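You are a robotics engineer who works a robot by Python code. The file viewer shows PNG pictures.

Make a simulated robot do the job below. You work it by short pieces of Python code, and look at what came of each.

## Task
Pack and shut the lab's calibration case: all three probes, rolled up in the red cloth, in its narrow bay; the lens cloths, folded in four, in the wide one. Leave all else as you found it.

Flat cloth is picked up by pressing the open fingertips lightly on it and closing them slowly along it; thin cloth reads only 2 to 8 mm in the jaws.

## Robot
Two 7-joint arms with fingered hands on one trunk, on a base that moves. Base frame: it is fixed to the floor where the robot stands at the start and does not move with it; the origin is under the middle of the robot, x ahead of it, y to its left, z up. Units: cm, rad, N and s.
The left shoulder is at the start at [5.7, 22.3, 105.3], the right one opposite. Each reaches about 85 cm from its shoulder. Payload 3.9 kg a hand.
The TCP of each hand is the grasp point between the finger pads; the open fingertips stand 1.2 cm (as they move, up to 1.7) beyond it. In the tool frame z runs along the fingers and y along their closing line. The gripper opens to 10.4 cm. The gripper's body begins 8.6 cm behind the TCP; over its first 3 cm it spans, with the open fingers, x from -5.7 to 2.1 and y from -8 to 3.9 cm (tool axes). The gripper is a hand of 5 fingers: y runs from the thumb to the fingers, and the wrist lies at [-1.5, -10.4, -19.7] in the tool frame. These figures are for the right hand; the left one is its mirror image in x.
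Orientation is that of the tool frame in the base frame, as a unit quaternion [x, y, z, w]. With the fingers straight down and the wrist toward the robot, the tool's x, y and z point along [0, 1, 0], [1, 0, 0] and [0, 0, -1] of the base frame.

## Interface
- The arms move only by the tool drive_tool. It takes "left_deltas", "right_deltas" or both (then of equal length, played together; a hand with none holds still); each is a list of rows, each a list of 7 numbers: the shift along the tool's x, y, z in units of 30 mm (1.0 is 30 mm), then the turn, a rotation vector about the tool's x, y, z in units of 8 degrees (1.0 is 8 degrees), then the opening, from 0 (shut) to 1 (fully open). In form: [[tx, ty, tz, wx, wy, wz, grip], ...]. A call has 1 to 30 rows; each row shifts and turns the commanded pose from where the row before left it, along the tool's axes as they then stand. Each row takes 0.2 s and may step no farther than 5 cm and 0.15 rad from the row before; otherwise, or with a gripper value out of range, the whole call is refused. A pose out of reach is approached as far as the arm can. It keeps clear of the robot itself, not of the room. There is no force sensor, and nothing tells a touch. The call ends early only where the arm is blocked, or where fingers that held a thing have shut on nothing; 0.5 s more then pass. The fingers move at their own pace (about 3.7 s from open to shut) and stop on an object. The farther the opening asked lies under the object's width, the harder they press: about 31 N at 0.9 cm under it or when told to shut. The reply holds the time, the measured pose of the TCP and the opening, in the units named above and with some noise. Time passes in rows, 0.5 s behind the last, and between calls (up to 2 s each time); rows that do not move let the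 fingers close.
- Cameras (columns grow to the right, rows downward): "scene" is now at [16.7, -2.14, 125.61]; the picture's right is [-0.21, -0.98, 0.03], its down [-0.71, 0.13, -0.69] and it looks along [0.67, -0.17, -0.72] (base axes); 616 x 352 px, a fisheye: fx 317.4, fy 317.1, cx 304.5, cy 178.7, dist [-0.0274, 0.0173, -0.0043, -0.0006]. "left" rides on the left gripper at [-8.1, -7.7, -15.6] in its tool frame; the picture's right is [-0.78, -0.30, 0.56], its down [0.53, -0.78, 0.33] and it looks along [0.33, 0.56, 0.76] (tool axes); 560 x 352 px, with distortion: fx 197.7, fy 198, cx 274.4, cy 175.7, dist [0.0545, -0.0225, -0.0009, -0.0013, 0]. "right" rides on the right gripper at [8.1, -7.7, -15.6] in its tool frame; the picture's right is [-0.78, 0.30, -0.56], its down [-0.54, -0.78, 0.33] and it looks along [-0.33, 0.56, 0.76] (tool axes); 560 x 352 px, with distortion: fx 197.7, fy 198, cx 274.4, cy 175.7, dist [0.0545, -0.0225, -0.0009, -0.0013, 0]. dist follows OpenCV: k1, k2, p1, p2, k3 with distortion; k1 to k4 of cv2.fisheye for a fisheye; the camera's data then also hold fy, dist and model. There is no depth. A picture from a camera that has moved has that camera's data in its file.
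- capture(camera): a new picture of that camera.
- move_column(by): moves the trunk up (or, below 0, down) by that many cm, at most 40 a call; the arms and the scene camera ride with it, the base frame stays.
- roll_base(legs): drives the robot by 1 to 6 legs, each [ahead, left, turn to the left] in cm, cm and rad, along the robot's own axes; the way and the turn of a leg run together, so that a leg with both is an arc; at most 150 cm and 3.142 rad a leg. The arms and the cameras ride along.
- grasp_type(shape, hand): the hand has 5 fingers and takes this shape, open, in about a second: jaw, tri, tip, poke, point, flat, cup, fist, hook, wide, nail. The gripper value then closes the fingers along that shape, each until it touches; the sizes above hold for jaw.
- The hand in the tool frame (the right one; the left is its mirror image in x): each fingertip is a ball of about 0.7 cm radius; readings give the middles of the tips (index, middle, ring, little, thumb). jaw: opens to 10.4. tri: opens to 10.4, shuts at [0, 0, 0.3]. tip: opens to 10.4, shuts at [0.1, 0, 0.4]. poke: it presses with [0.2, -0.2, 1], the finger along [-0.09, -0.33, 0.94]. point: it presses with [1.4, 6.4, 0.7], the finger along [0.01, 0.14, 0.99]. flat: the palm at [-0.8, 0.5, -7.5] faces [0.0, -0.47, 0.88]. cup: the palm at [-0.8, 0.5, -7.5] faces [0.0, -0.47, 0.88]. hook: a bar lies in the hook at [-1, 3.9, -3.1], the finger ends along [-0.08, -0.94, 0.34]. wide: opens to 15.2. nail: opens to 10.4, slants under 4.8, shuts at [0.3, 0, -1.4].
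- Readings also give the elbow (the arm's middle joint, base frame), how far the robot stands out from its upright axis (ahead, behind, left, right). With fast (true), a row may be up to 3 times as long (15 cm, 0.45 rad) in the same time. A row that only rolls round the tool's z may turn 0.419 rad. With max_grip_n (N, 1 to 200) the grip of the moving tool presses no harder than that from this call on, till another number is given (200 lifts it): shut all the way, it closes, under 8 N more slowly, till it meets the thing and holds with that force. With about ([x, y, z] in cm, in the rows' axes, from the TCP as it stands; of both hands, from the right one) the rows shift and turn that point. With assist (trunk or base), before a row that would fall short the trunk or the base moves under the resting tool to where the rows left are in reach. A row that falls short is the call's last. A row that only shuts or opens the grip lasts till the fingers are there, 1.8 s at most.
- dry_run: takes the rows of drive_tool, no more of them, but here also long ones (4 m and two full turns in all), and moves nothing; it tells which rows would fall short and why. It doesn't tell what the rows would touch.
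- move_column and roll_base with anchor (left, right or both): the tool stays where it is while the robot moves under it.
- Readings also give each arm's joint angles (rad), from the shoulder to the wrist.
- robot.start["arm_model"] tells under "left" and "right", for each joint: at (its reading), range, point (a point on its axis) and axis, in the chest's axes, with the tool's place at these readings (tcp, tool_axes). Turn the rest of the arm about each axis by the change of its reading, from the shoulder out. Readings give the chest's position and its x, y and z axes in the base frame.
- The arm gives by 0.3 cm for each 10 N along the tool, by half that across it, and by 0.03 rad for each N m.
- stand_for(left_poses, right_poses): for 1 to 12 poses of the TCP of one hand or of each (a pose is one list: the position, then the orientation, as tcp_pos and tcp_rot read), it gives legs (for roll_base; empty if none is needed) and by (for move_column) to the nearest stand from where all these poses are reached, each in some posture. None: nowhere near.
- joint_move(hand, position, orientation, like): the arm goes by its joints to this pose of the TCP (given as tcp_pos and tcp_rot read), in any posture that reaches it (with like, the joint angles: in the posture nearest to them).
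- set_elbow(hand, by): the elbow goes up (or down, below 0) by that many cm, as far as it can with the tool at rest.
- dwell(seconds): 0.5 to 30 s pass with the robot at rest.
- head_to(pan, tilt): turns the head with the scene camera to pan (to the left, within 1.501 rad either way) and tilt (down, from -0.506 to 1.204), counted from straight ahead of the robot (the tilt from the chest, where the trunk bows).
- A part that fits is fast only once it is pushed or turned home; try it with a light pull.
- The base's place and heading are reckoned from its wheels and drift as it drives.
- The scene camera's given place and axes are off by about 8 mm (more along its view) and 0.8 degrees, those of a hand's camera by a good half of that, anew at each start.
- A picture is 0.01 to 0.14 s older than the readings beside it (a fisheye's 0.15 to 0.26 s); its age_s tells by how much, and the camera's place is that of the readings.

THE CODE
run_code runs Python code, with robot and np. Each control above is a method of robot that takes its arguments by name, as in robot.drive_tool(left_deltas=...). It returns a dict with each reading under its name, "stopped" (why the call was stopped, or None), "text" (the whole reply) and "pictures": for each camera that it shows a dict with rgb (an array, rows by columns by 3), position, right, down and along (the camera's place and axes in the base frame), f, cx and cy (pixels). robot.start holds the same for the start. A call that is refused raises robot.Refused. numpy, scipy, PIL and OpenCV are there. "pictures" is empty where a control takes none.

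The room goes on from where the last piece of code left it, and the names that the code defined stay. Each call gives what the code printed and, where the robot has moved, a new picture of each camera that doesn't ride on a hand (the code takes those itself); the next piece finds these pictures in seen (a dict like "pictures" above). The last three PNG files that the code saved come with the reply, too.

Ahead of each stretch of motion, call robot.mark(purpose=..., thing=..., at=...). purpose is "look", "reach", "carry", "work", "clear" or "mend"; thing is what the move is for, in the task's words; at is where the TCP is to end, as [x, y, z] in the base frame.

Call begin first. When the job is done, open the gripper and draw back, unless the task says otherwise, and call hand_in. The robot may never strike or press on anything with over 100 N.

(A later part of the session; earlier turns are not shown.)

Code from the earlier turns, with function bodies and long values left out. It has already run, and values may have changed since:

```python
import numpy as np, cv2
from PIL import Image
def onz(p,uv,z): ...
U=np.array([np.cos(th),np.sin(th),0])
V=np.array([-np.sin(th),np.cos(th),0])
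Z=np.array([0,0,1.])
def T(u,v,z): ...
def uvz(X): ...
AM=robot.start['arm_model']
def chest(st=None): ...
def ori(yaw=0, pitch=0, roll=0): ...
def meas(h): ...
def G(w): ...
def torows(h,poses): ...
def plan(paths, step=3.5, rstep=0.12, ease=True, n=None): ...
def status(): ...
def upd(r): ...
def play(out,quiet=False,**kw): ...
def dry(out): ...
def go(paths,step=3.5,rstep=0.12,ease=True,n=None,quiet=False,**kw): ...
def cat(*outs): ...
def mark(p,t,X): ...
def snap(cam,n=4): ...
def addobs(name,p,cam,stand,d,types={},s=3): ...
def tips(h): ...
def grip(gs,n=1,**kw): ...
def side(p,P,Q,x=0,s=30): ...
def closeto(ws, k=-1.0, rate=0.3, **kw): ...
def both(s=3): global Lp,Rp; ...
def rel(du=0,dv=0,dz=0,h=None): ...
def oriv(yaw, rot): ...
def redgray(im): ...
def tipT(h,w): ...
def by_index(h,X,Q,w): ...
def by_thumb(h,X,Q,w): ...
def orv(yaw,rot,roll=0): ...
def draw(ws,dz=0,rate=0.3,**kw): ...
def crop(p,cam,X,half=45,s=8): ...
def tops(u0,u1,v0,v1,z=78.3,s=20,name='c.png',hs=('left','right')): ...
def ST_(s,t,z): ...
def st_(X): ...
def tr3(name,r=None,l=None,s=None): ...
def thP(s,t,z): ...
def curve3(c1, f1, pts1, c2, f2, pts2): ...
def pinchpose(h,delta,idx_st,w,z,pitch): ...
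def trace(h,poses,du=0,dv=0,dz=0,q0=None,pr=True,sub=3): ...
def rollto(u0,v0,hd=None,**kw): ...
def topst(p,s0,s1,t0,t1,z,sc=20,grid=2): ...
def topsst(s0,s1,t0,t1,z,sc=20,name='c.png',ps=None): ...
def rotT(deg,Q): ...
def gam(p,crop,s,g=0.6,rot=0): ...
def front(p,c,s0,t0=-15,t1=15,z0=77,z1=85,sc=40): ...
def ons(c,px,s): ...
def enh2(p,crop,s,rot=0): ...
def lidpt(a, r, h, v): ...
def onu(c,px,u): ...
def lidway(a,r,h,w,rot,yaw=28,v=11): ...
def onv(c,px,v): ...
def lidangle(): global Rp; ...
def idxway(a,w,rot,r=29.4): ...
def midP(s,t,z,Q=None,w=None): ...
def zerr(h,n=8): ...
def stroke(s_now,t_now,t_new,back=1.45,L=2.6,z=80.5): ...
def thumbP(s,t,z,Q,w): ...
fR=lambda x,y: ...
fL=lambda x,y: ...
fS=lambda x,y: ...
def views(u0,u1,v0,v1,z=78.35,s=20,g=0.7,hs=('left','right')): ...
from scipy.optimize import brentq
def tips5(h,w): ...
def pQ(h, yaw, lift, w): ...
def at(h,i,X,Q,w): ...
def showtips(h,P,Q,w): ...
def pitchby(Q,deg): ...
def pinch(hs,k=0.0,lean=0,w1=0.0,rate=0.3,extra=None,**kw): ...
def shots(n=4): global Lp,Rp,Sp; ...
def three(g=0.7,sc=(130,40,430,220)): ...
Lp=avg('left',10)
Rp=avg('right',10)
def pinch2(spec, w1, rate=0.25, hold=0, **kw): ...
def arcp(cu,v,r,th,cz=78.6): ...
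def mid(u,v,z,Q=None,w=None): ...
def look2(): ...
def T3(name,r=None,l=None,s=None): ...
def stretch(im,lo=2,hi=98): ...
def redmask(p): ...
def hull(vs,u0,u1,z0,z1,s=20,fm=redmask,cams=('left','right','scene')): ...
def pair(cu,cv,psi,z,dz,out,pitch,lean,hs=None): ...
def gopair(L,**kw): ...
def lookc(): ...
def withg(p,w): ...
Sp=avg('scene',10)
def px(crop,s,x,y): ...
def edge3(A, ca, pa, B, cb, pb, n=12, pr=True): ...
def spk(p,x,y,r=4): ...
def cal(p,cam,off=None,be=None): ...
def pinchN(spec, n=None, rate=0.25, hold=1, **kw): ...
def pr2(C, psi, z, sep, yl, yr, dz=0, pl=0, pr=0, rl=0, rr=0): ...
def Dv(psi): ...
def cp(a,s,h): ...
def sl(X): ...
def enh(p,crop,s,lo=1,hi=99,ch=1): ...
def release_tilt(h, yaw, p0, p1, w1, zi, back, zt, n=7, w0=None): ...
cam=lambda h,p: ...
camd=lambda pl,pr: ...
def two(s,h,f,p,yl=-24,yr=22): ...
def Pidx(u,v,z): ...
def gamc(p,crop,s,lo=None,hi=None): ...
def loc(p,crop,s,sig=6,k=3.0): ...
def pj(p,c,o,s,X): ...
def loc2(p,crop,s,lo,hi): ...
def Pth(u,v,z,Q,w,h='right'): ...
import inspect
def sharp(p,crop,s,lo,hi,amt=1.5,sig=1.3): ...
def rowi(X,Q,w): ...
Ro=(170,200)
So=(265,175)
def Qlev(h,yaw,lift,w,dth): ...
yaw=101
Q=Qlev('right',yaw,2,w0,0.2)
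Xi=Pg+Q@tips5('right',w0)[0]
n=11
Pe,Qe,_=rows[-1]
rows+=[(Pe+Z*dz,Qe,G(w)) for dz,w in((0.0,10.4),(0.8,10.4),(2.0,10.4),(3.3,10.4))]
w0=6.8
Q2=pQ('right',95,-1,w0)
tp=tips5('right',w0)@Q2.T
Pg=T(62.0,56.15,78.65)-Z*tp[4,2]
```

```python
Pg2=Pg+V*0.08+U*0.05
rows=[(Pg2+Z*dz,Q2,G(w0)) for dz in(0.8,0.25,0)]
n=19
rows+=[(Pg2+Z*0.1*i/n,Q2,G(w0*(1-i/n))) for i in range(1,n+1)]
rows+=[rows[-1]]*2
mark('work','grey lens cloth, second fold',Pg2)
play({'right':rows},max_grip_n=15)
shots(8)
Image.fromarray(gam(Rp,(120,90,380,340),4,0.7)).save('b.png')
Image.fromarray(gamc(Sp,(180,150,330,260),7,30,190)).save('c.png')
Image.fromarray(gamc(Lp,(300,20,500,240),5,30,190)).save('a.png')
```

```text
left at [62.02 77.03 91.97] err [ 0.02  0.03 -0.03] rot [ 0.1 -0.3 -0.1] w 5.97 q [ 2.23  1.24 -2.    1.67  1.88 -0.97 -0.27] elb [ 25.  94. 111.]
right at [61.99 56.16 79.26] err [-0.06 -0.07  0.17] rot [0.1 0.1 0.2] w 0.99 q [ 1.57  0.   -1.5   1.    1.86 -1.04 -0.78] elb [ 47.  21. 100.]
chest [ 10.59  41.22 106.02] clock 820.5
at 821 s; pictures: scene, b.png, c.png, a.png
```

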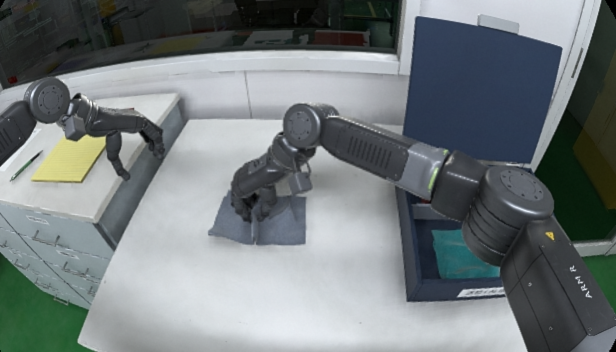

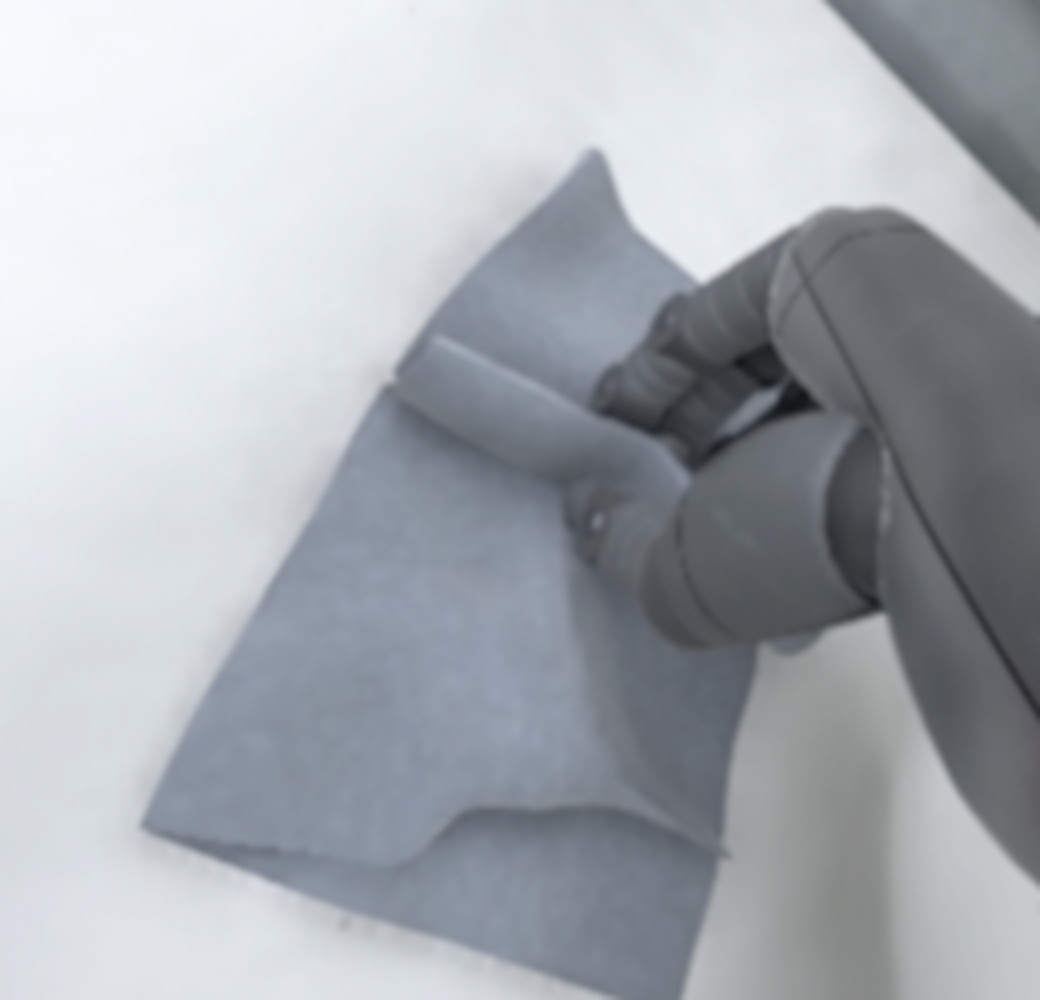

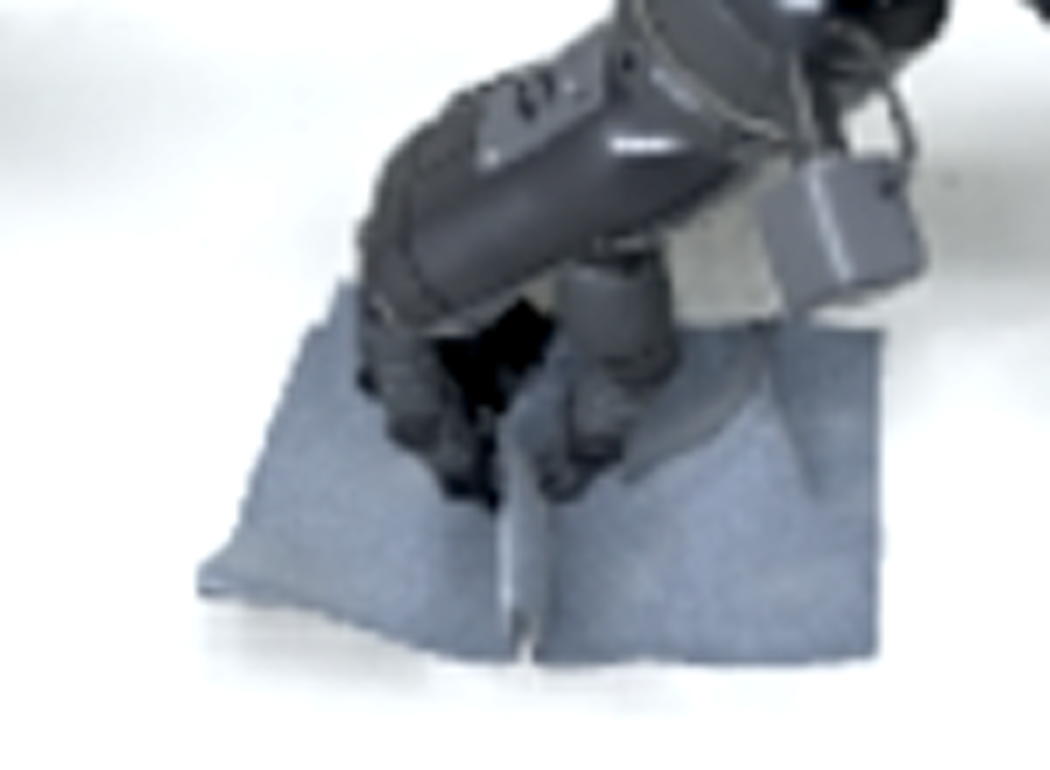

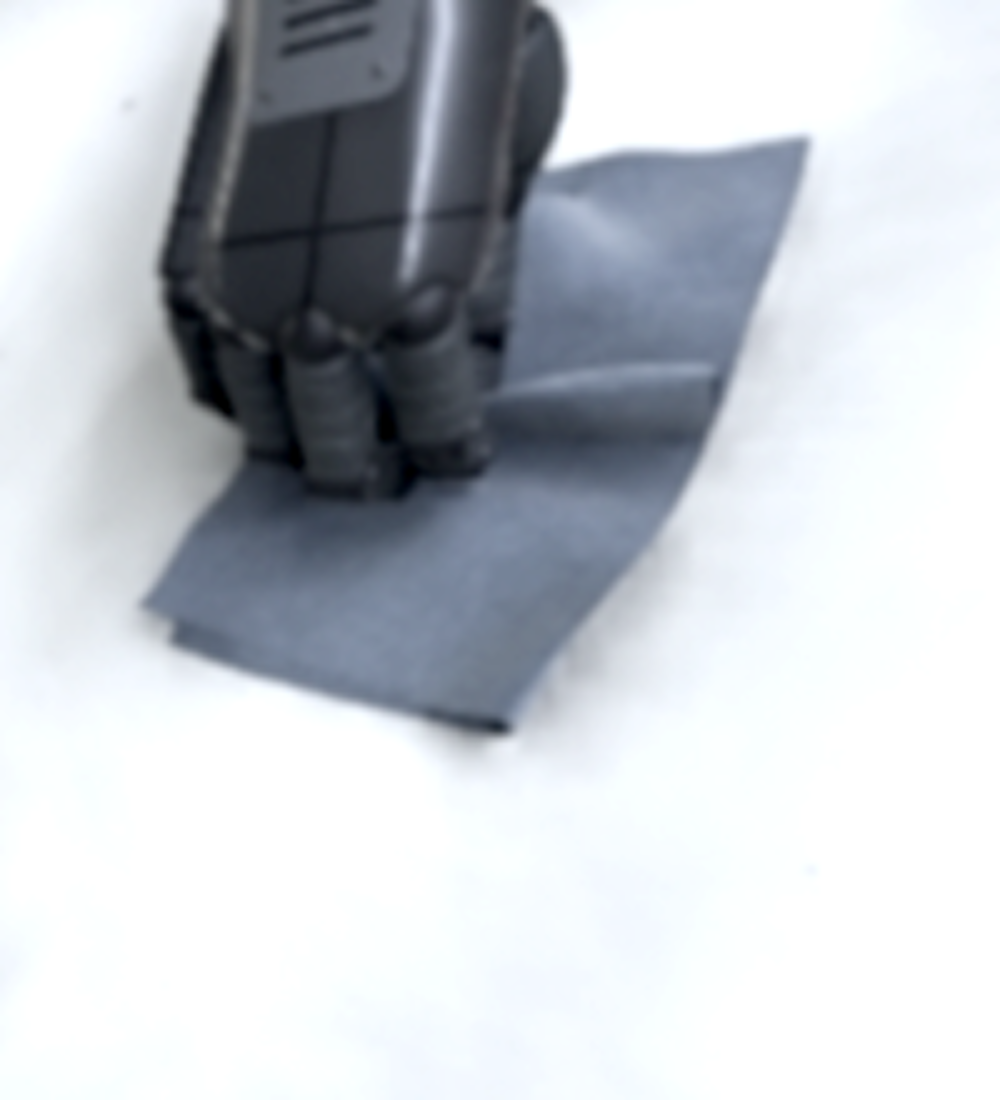

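```python
Qh=ori(90,0,0)
path={'right':[(T(62,56.1,83),Q2,None),(T(61,54.5,89.5),Q2,None),(T(58.5,48,93),ori(92,0,0),None),(T(55,38.5,93.3),Qh,None)]}
pl=plan(path,2.0,0.1,True,None); print(len(pl['right']))
r=dry(pl)
if 'every row' in r['text']:
    mark('carry','grey lens cloth, folded in four',T(54.6,14.5,83.3))
    play(pl)
    shots(8)
    Image.fromarray(gam(Rp,(60,60,400,352),3,0.7)).save('b.png')
    Image.fromarray(gam(Sp,(240,120,580,320),3,0.7)).save('c.png')
    Image.fromarray(gam(Lp,(230,0,480,160),4,0.7)).save('a.png')
```

```text
18
DRY 18 every row is in reach
right fingertips at the last pose, as now bent (base frame): [[65.8, 13.5, 93.0], [67.3, 12.7, 93.2], [68.6, 11.7, 93.4], [70.2, 11.2, 94.6], [65.5, 11.9, 93.4]]
left at [62.01 77.02 91.97] err [ 0.01  0.02 -0.03] rot [ 0.1 -0.3 -0.1] w 5.97 q [ 2.23  1.24 -1.99  1.67  1.89 -0.97 -0.27] elb [ 25.  94. 111.]
right at [54.84 38.39 93.39] err [-0.16 -0.11  0.09] rot [0.  0.4 0.1] w 0.49 q [ 1.82  0.62 -1.44  1.75  1.95 -1.15 -0.46] elb [ 42.   1. 108.]
chest [ 10.59  41.1  105.98] clock 824.7
at 826 s; pictures: scene, b.png, c.png, a.png
```

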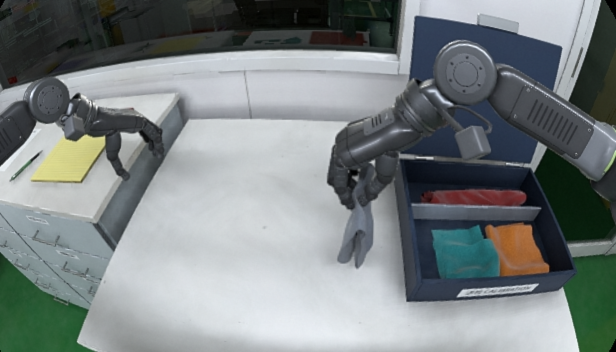

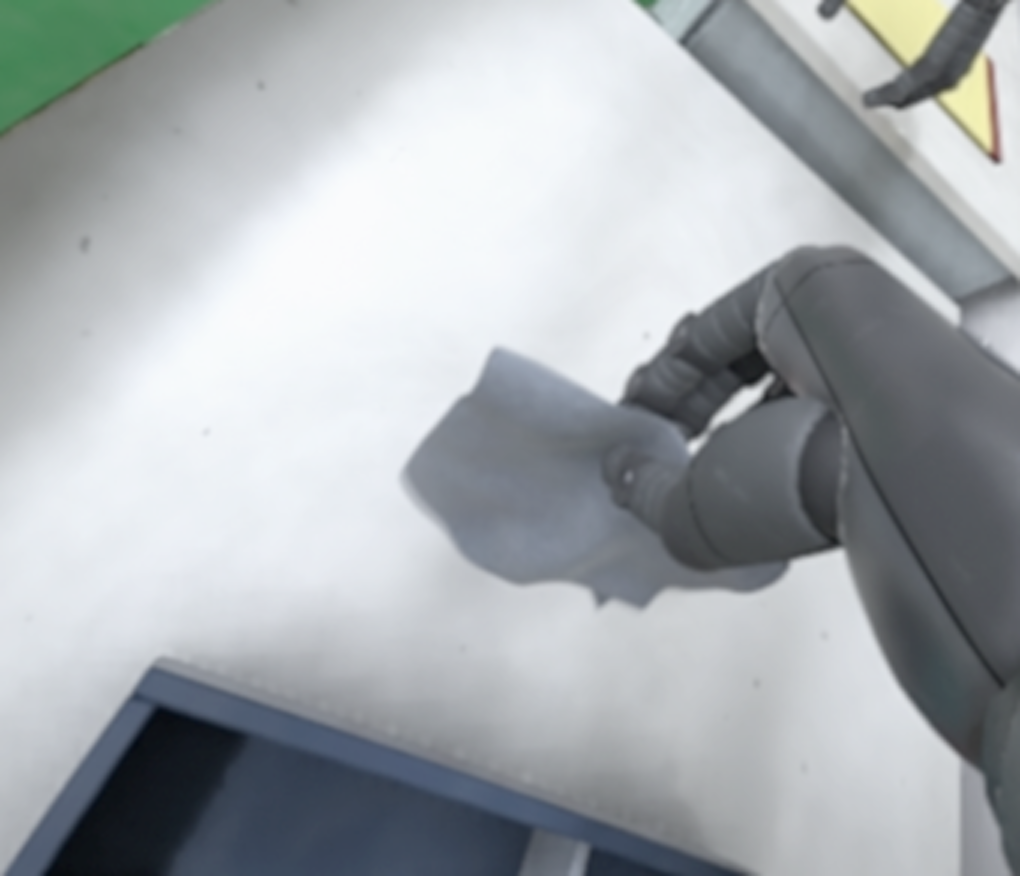

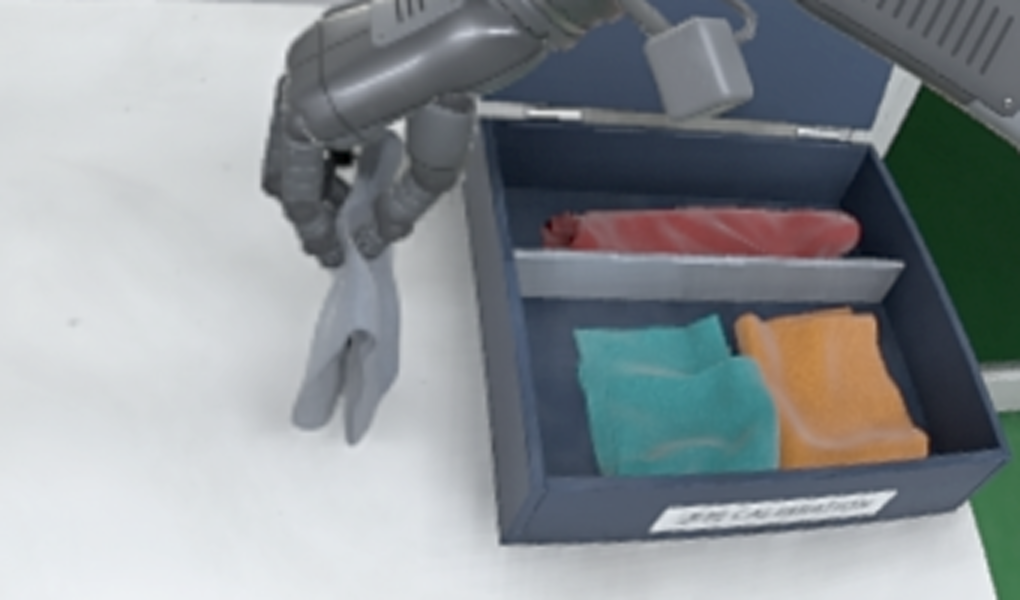

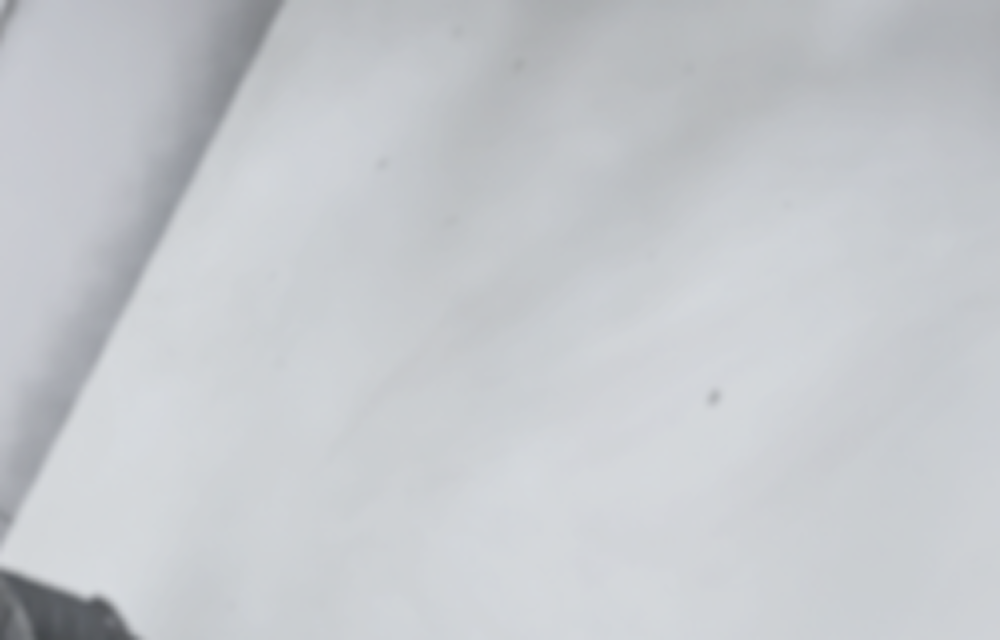

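```python
Ro=(60,60);So=(240,120)
T3('near bottom R half',r=px(Ro,3,403,477),s=px(So,3,352,445))
T3('near top',r=px(Ro,3,497,348),s=px(So,3,360,330))
T3('far top',r=px(Ro,3,788,570),s=px(So,3,385,132))
for nm,q in[('nb',(403,477)),('nt',(497,348)),('D',(600,606)),('C',(645,607)),('ft',(788,570))]:
    c=cal(Rp,'right'); o=np.array(c['position']); d=onz(c,px(Ro,3,*q),80)-o
    print(nm,[uvz(o+d*((vv-uvz(o)[1])/(d@V))).round(1).tolist() for vv in(37.4,38.4)])
Image.fromarray(gamc(Sp,(320,150,400,280),8,30,190)).save('c.png')
```

```text
near bottom R half [50.42 37.51 81.73] [0.1, 0.1]
near top [49.09 38.53 94.13] [2.4, 1.6]
far top [60.88 36.93 94.86] [2.0, 1.3]
nb [[50.4, 37.4, 82.2], [50.9, 38.4, 78.4]]
nt [[48.9, 37.4, 96.5], [49.1, 38.4, 94.7]]
D [[64.7, 37.4, 76.5], [67.2, 38.4, 71.9]]
C [[65.0, 37.4, 80.9], [67.5, 38.4, 76.9]]
ft [[61.9, 37.4, 94.1], [64.0, 38.4, 91.9]]
at 826 s; pictures: c.png
```

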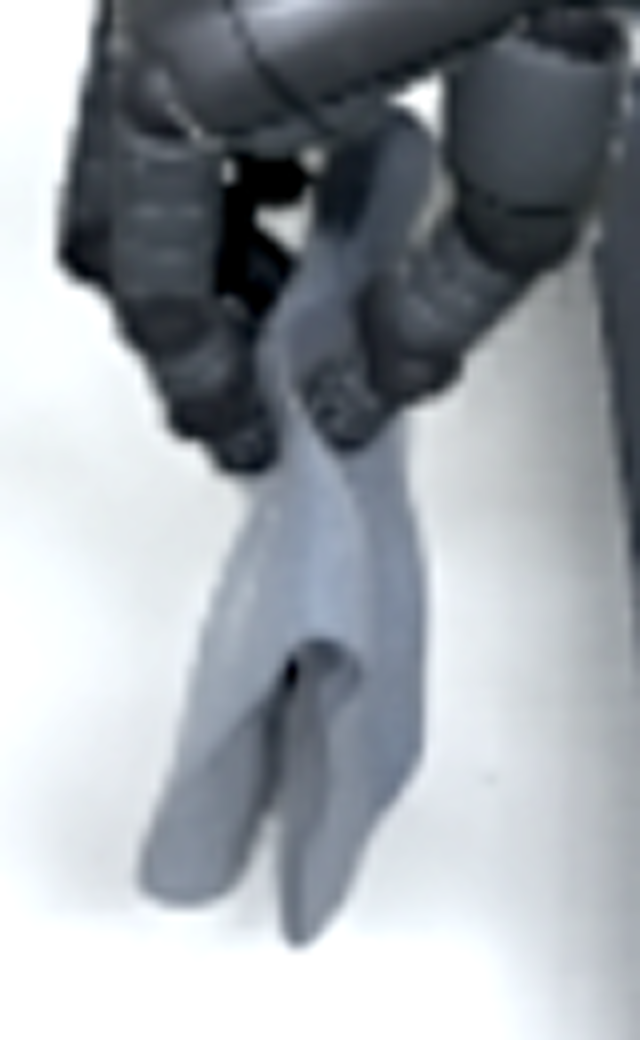

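```python
wp=[(54.3,33,93.2,2),(54.2,27,92.3,8),(54.2,22,89.8,14),(54.2,18,86.8,20),(54.2,15.3,84.6,24),(54.2,13.4,83.0,26)]
path={'right':[(T(u,v,z),ori(90,p,0),None) for u,v,z,p in wp]}
pl=plan(path,1.6,0.1,True,None); print(len(pl['right']))
r=dry(pl)
c_now,C_now=chest()
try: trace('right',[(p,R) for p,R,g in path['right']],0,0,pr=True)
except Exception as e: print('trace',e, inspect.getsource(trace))
```

```text
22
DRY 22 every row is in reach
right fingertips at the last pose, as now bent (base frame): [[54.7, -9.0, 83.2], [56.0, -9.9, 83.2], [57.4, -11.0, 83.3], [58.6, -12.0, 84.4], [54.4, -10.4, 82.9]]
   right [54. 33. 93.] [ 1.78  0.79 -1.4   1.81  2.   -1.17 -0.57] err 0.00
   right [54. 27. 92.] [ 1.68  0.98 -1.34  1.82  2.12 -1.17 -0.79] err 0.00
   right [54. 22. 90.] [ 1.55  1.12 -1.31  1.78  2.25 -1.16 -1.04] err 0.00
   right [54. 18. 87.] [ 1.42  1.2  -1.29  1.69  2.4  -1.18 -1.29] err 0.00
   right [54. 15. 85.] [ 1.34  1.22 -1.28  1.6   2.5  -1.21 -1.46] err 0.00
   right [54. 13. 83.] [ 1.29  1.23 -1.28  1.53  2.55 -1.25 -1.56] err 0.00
at 826 s; pictures: scene
```

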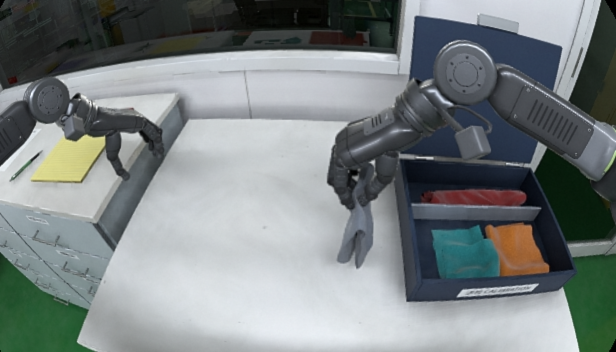

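```python
play(pl)
shots(8)
Image.fromarray(gam(Rp,(60,20,420,330),3,0.7)).save('b.png')
Image.fromarray(gam(Sp,(380,150,600,320),5,0.7)).save('c.png')
```

```text
left at [62.03 76.94 92.  ] err [ 0.03 -0.06  0.  ] rot [ 0.2 -0.3 -0.1] w 5.97 q [ 2.23  1.24 -1.99  1.66  1.89 -0.97 -0.27] elb [ 25.  94. 111.]
right at [54.11 13.37 83.09] err [-0.09 -0.03  0.09] rot [-0.3  0.4  0.1] w 0.49 q [ 1.27  1.23 -1.25  1.54  2.53 -1.25 -1.54] elb [ 26. -12. 100.]
chest [ 10.55  41.   105.99] clock 831.5
at 832 s; pictures: scene, b.png, c.png
```

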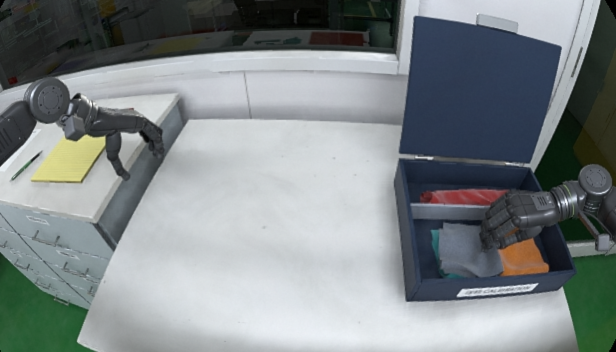

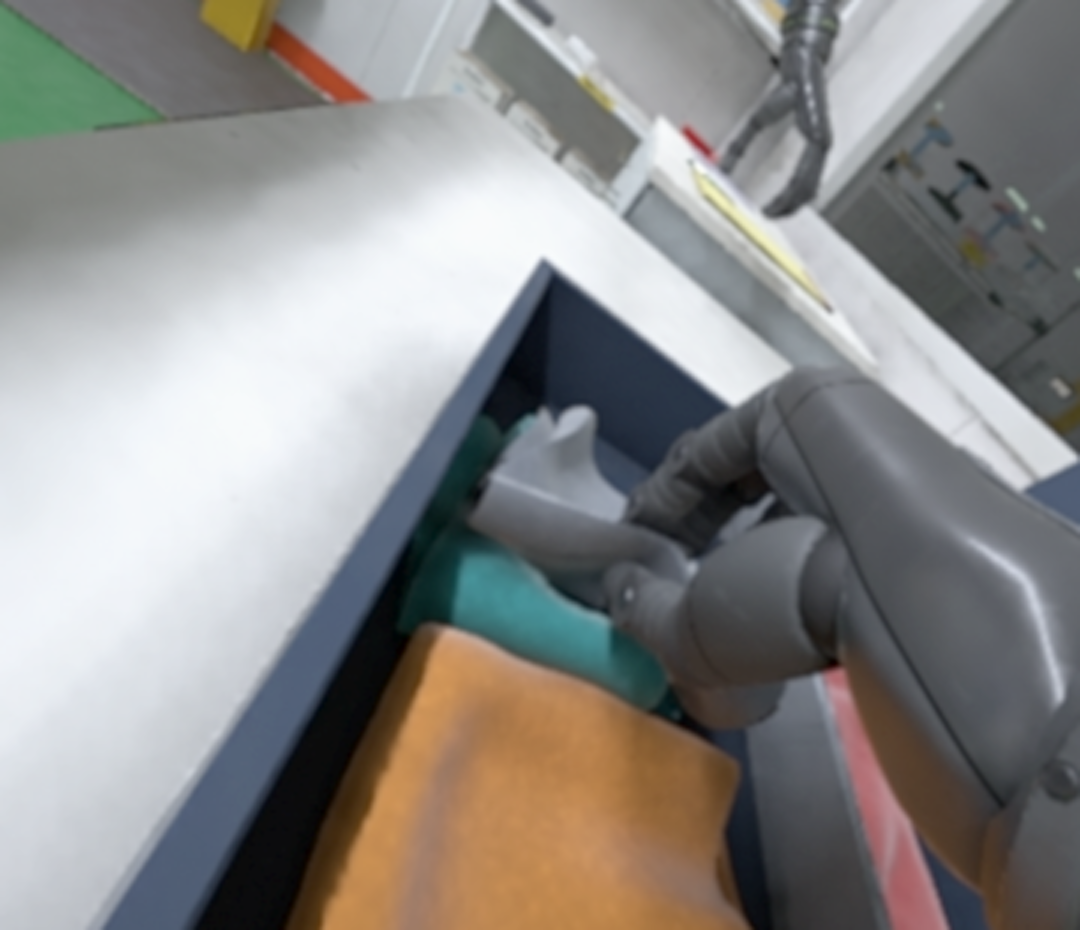

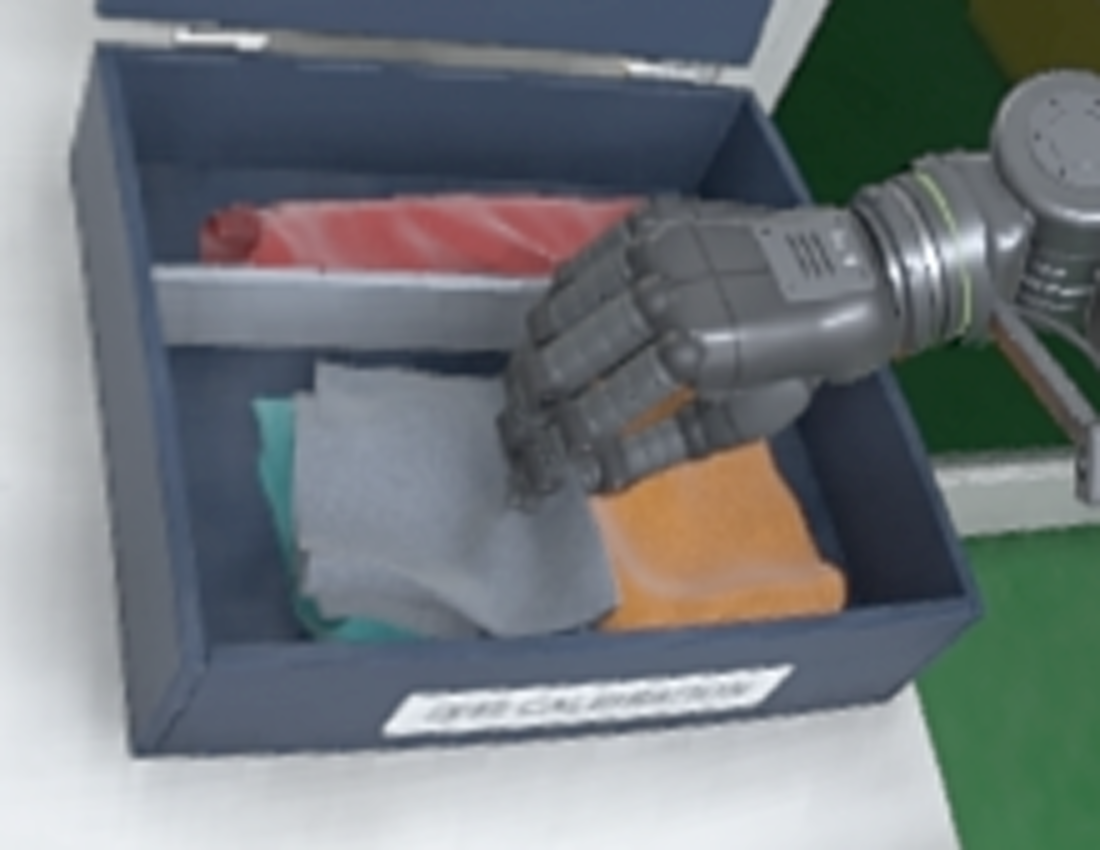

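```python
views(44,68,-6,30,81.3,26,0.7,hs=('right',))
Ro=(60,20);So=(380,150)
T3('bulge',r=px(Ro,3,580,407),s=px(So,5,305,555))
T3('near fold end',r=px(Ro,3,480,500),s=px(So,5,615,605))
print(uvz(tips('right')).round(2).tolist())
Image.fromarray(gamc(Rp,(190,130,330,270),7,20,190)).save('a.png')
```

```text
bulge [51.49 23.22 82.23] [0.8, 0.7]
near fold end [48.48 12.27 83.43] [0.2, 0.1]
[[53.49, 14.48, 83.22], [55.15, 14.26, 83.12], [56.76, 13.8, 83.27], [58.36, 13.34, 84.45], [53.9, 13.13, 82.85]]
at 832 s; pictures: b.png, c.png, a.png
```

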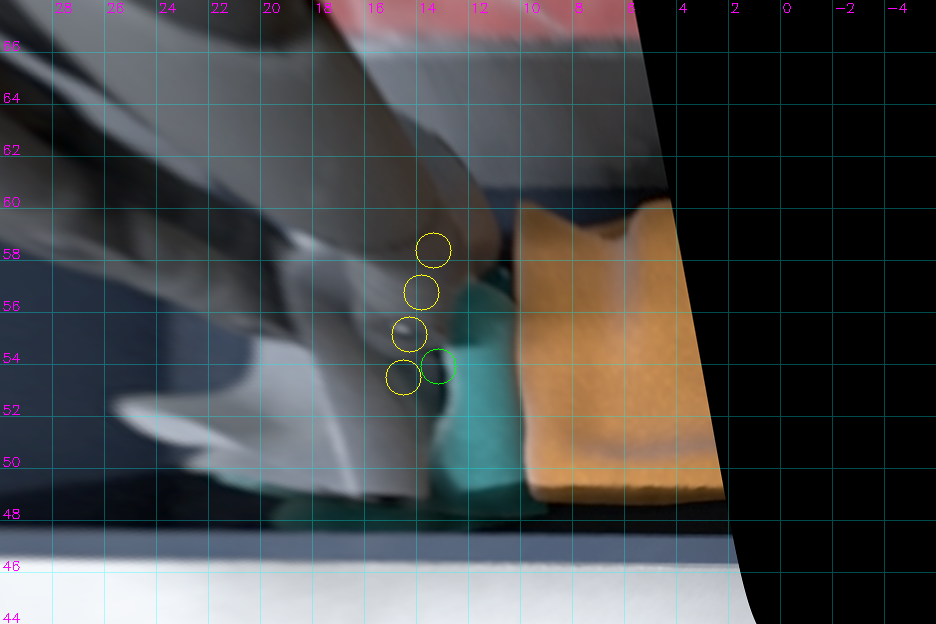

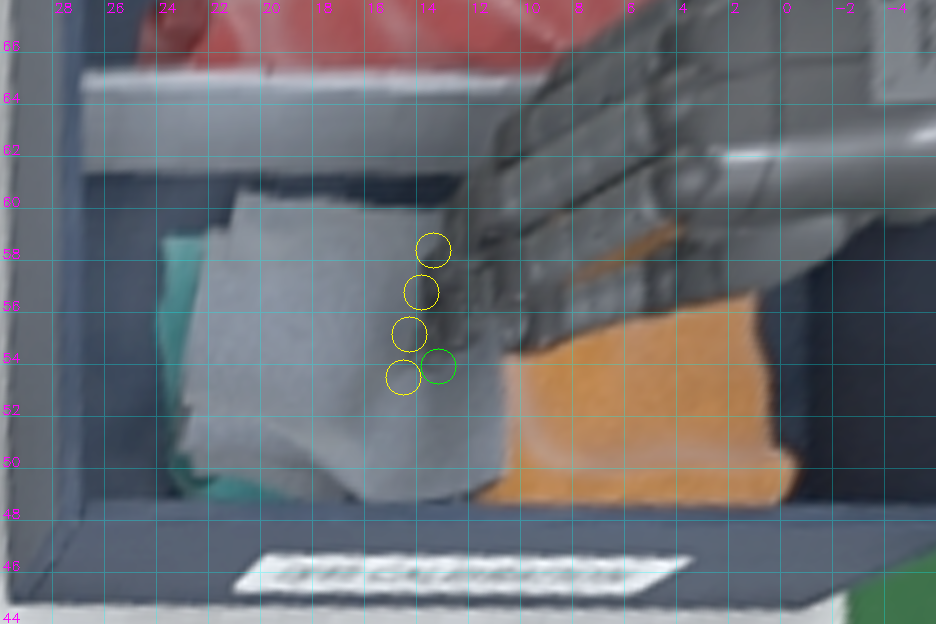

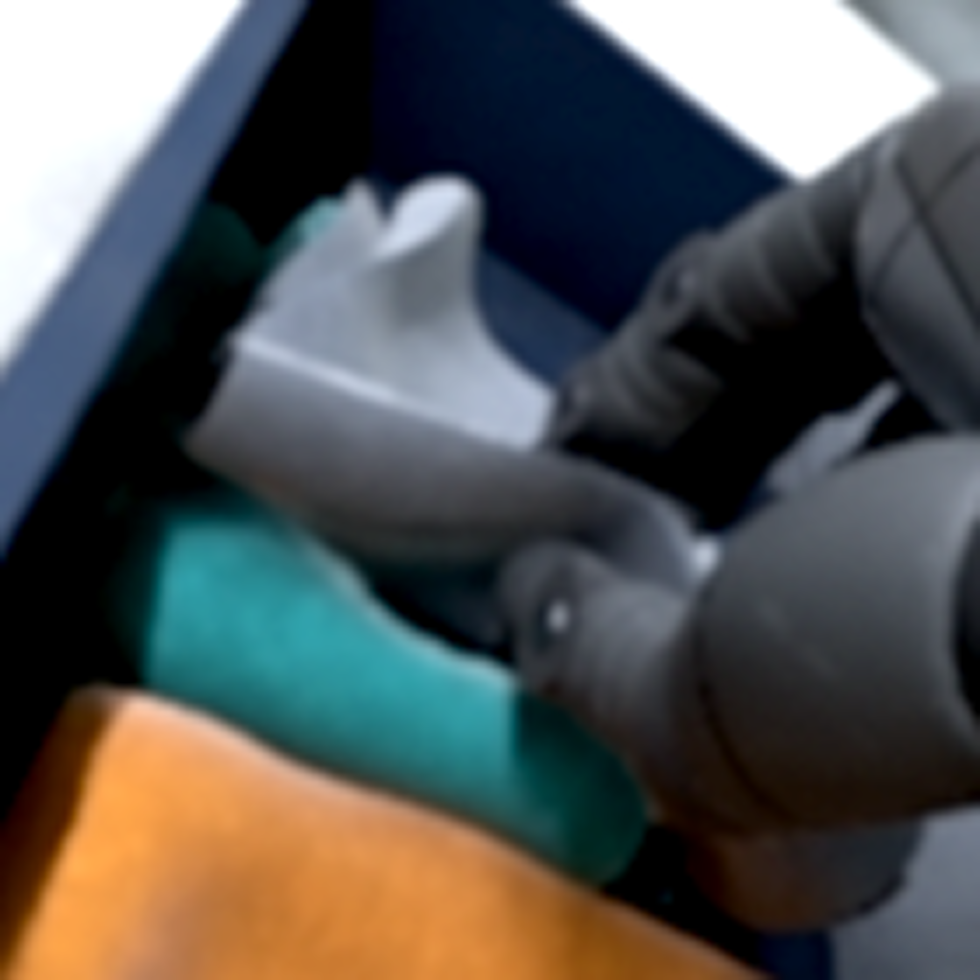

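```python
rows=release_tilt('right',90,26,12,4.2,82.4,0.7,82.5,n=8,w0=0.5)
for p,Q,g in rows[::2]+[rows[-1]]: showtips('right',p,Q,g*10.4)
Pe,Qe,ge=rows[-1]
rows+=[(Pe+Z*dz-V*0.1*dz,Qe,G(w)) for dz,w in((0.5,4.6),(1.8,5.0),(3.6,5.3),(5.5,5.6),(6.8,5.9))]
r=dry({'right':rows})
if 'every row' in r['text']:
    mark('clear','grey lens cloth in the wide bay',rows[-1][0])
    play({'right':rows})
    shots(8)
    Image.fromarray(gam(Rp,(60,60,420,352),3,0.7)).save('b.png')
    Image.fromarray(gam(Sp,(380,150,600,320),5,0.7)).save('c.png')
```

```text
right [54.2  13.06 83.29] [[53.6, 14.3, 83.4], [55.3, 14.4, 83.4], [57.0, 14.2, 83.8], [58.4, 14.0, 85.0], [54.2, 12.0, 82.5]]
right [54.2  12.46 83.38] [[53.6, 14.2, 83.6], [55.3, 14.2, 83.6], [57.0, 14.1, 83.9], [58.4, 13.9, 85.2], [54.2, 10.9, 82.5]]
right [54.2  11.84 83.42] [[53.6, 14.0, 83.7], [55.3, 14.0, 83.7], [57.0, 13.9, 84.0], [58.4, 13.8, 85.3], [54.2, 9.8, 82.5]]
right [54.2  11.22 83.4 ] [[53.6, 13.8, 83.6], [55.3, 13.8, 83.6], [57.0, 13.8, 84.0], [58.4, 13.7, 85.3], [54.2, 8.7, 82.5]]
right [54.2  10.91 83.37] [[53.6, 13.7, 83.6], [55.3, 13.7, 83.6], [57.0, 13.7, 83.9], [58.4, 13.7, 85.2], [54.2, 8.1, 82.5]]
DRY 13 every row is in reach
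right fingertips at the last pose, as now bent (base frame): [[53.3, -11.9, 90.1], [54.7, -12.8, 90.1], [56.1, -13.8, 90.4], [57.5, -14.6, 91.6], [53.1, -13.3, 90.1]]
left at [62.03 76.94 91.99] err [ 0.03 -0.06 -0.01] rot [ 0.2 -0.3 -0.1] w 5.97 q [ 2.23  1.24 -1.99  1.67  1.89 -0.97 -0.27] elb [ 25.  94. 110.]
right at [54.07 10.21 90.27] err [-0.13 -0.01  0.1 ] rot [ 0.2  0.1 -0.1] w 5.8 q [ 1.53  1.26 -1.25  1.59  2.32 -1.42 -1.25] elb [ 26. -12. 104.]
chest [ 10.59  40.99 105.89] clock 834.7
at 835 s; pictures: scene, b.png, c.png
```

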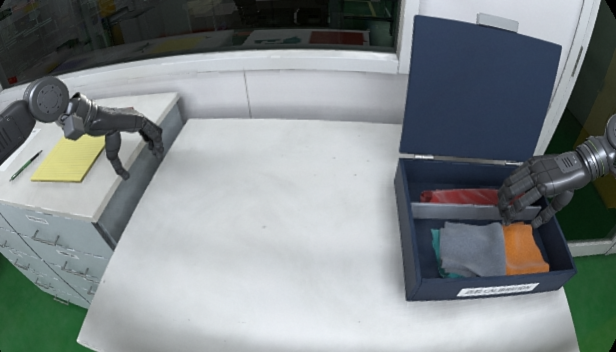

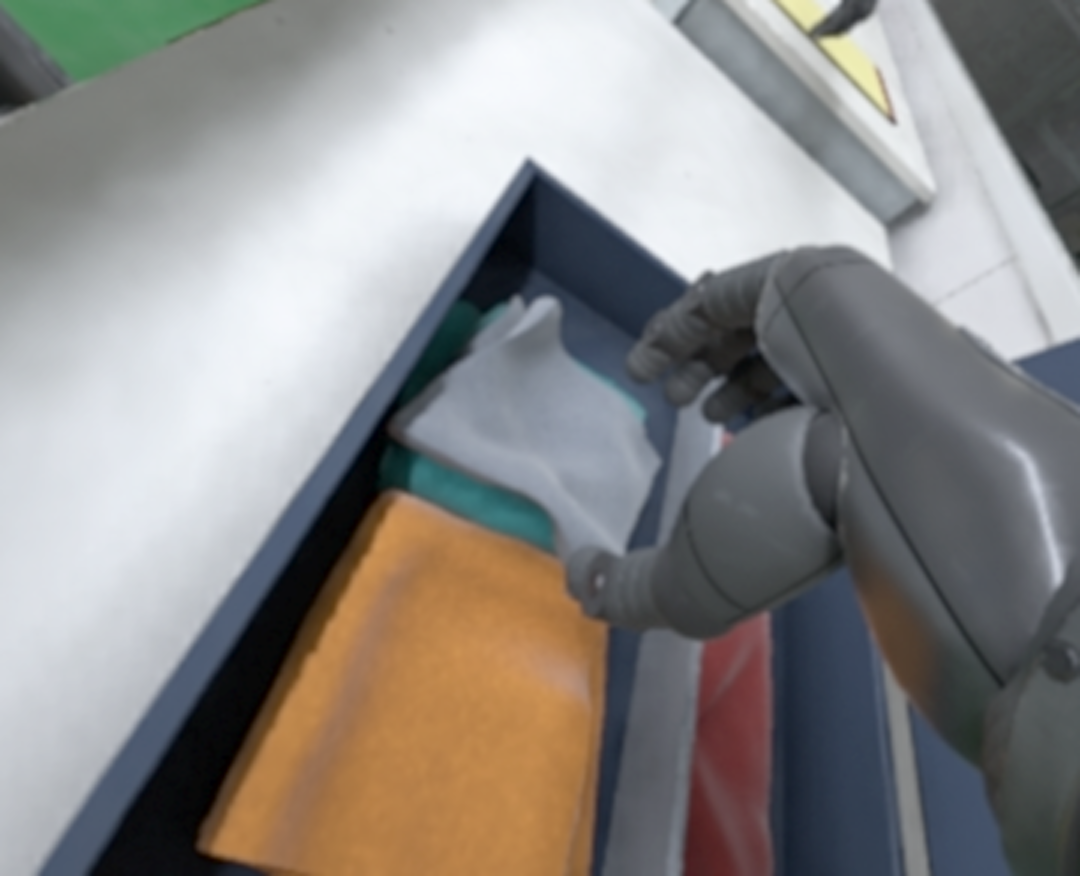

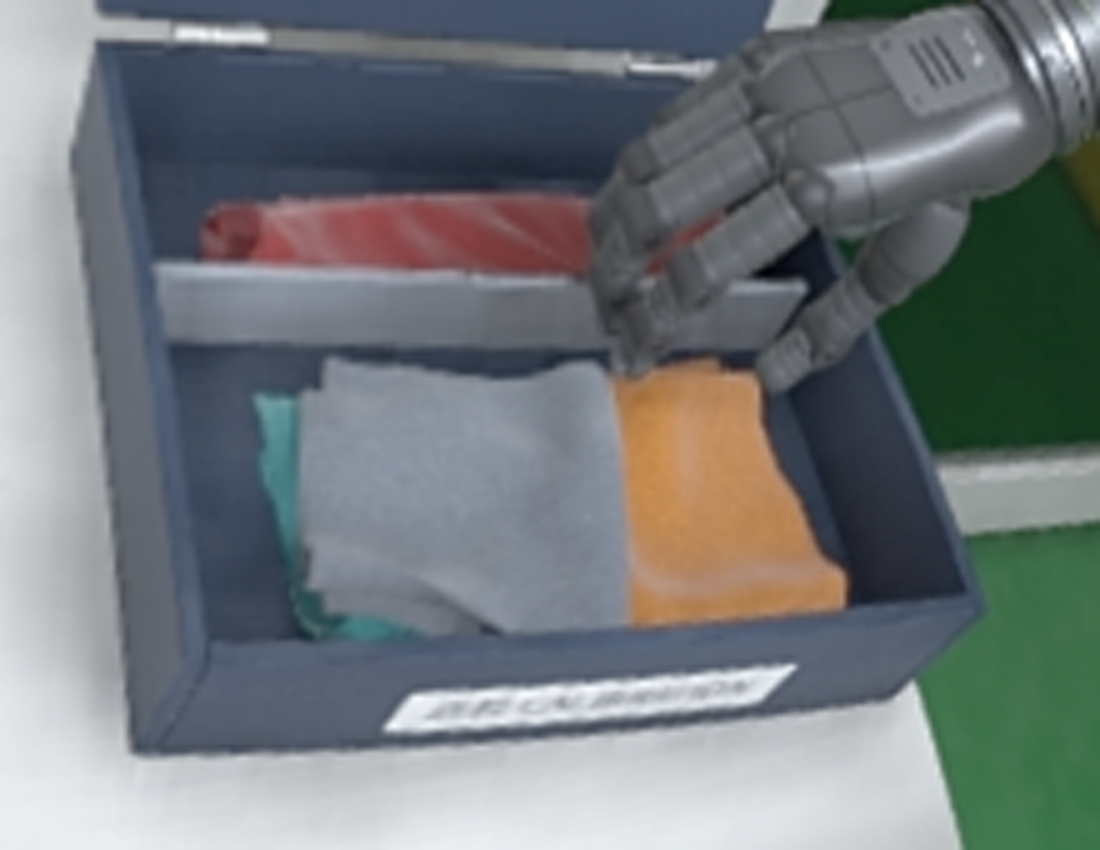

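```python
Ro=(60,60);So=(380,150)
T3('bulge',r=px(Ro,3,548,297),s=px(So,5,308,552))
T3('A corner',r=px(Ro,3,662,462),s=px(So,5,327,358))
T3('near fold end',r=px(Ro,3,392,430),s=px(So,5,632,622))
edge3 and None
views(44,76,-6,30,81.5,24,0.7,hs=())
Image.fromarray(gamc(Rp,(170,130,310,290),6,20,190)).save('a.png')
```

```text
bulge [51.54 23.13 82.22] [0.7, 0.7]
A corner [62.43 19.5  79.44] [1.0, 0.9]
near fold end [47.98 11.32 82.7 ] [1.2, 0.7]
at 835 s; pictures: b.png, c.png, a.png
```

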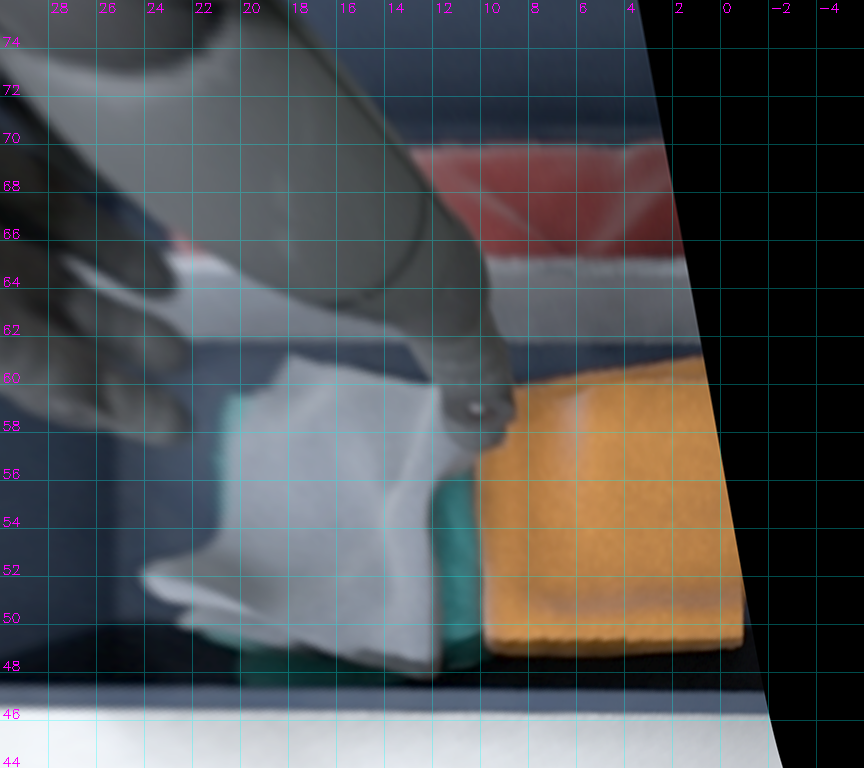

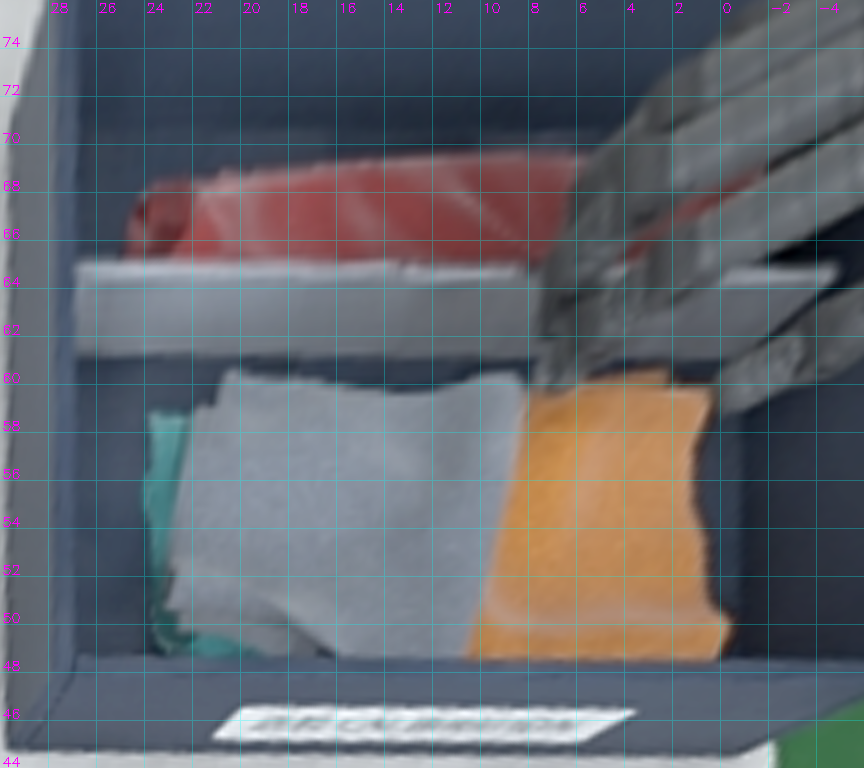

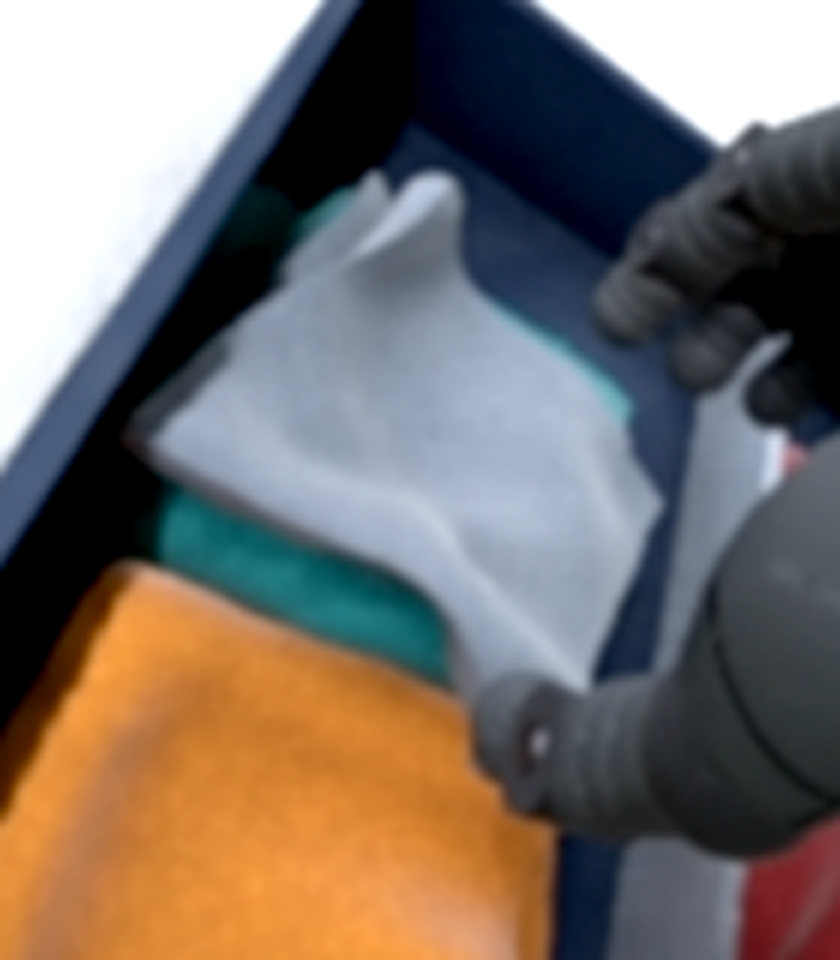

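```python
c_now,C_now=chest()
print(np.array(AM['right']['range']).round(2).tolist())
def arc(yaw):
    W=[lidway(100,27.4,-1.9,3.4,29,yaw),lidway(89,27.7,-1.5,3.2,28,yaw),lidway(75,28.0,-1.05,3.2,26,yaw),lidway(60,28.1,-1.05,3.2,28,yaw),lidway(45,28.2,-1.05,3.3,30,yaw),lidway(32,28.5,-1.1,3.7,32,yaw),lidway(20,28.9,-1.3,4.6,33,yaw),lidway(10,29.4,-1.6,5.8,33,yaw),lidway(3,29.7,-1.9,6.9,32,yaw)]
    Q=oriv(yaw,32)
    W+=[(by_thumb('right',T(u,11,z),Q,7),Q,G(7)) for u,z in((45,83.4),(42,83.4),(40,86))]
    return W
for du,dv in((0,0),(-4,0),(-7,0),(-9,0),(-9,-3)):
    for yaw in(28,40):
        print(du,dv,yaw,trace('right',[(p,R) for p,R,g in arc(yaw)],du,dv,pr=False))
```

```text
[[-1.15, 2.97], [-0.4, 2.57], [-2.57, 2.57], [0.03, 2.51], [-2.86, 2.86], [-2.01, 2.01], [-3.0, 3.0]]
0 0 28 (np.float64(4.69), np.float64(0.01))
0 0 40 (np.float64(3.91), np.float64(0.01))
-4 0 28 (np.float64(2.84), np.float64(0.01))
-4 0 40 (np.float64(2.04), np.float64(0.01))
-7 0 28 (np.float64(1.19), np.float64(0.01))
-7 0 40 (np.float64(0.4), np.float64(0.01))
-9 0 28 (np.float64(0.01), np.float64(0.01))
-9 0 40 (np.float64(0.37), np.float64(0.05))
-9 -3 28 (np.float64(1.04), np.float64(0.01))
-9 -3 40 (np.float64(0.25), np.float64(0.01))
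at 835 s; pictures: none, as the robot has not moved
```

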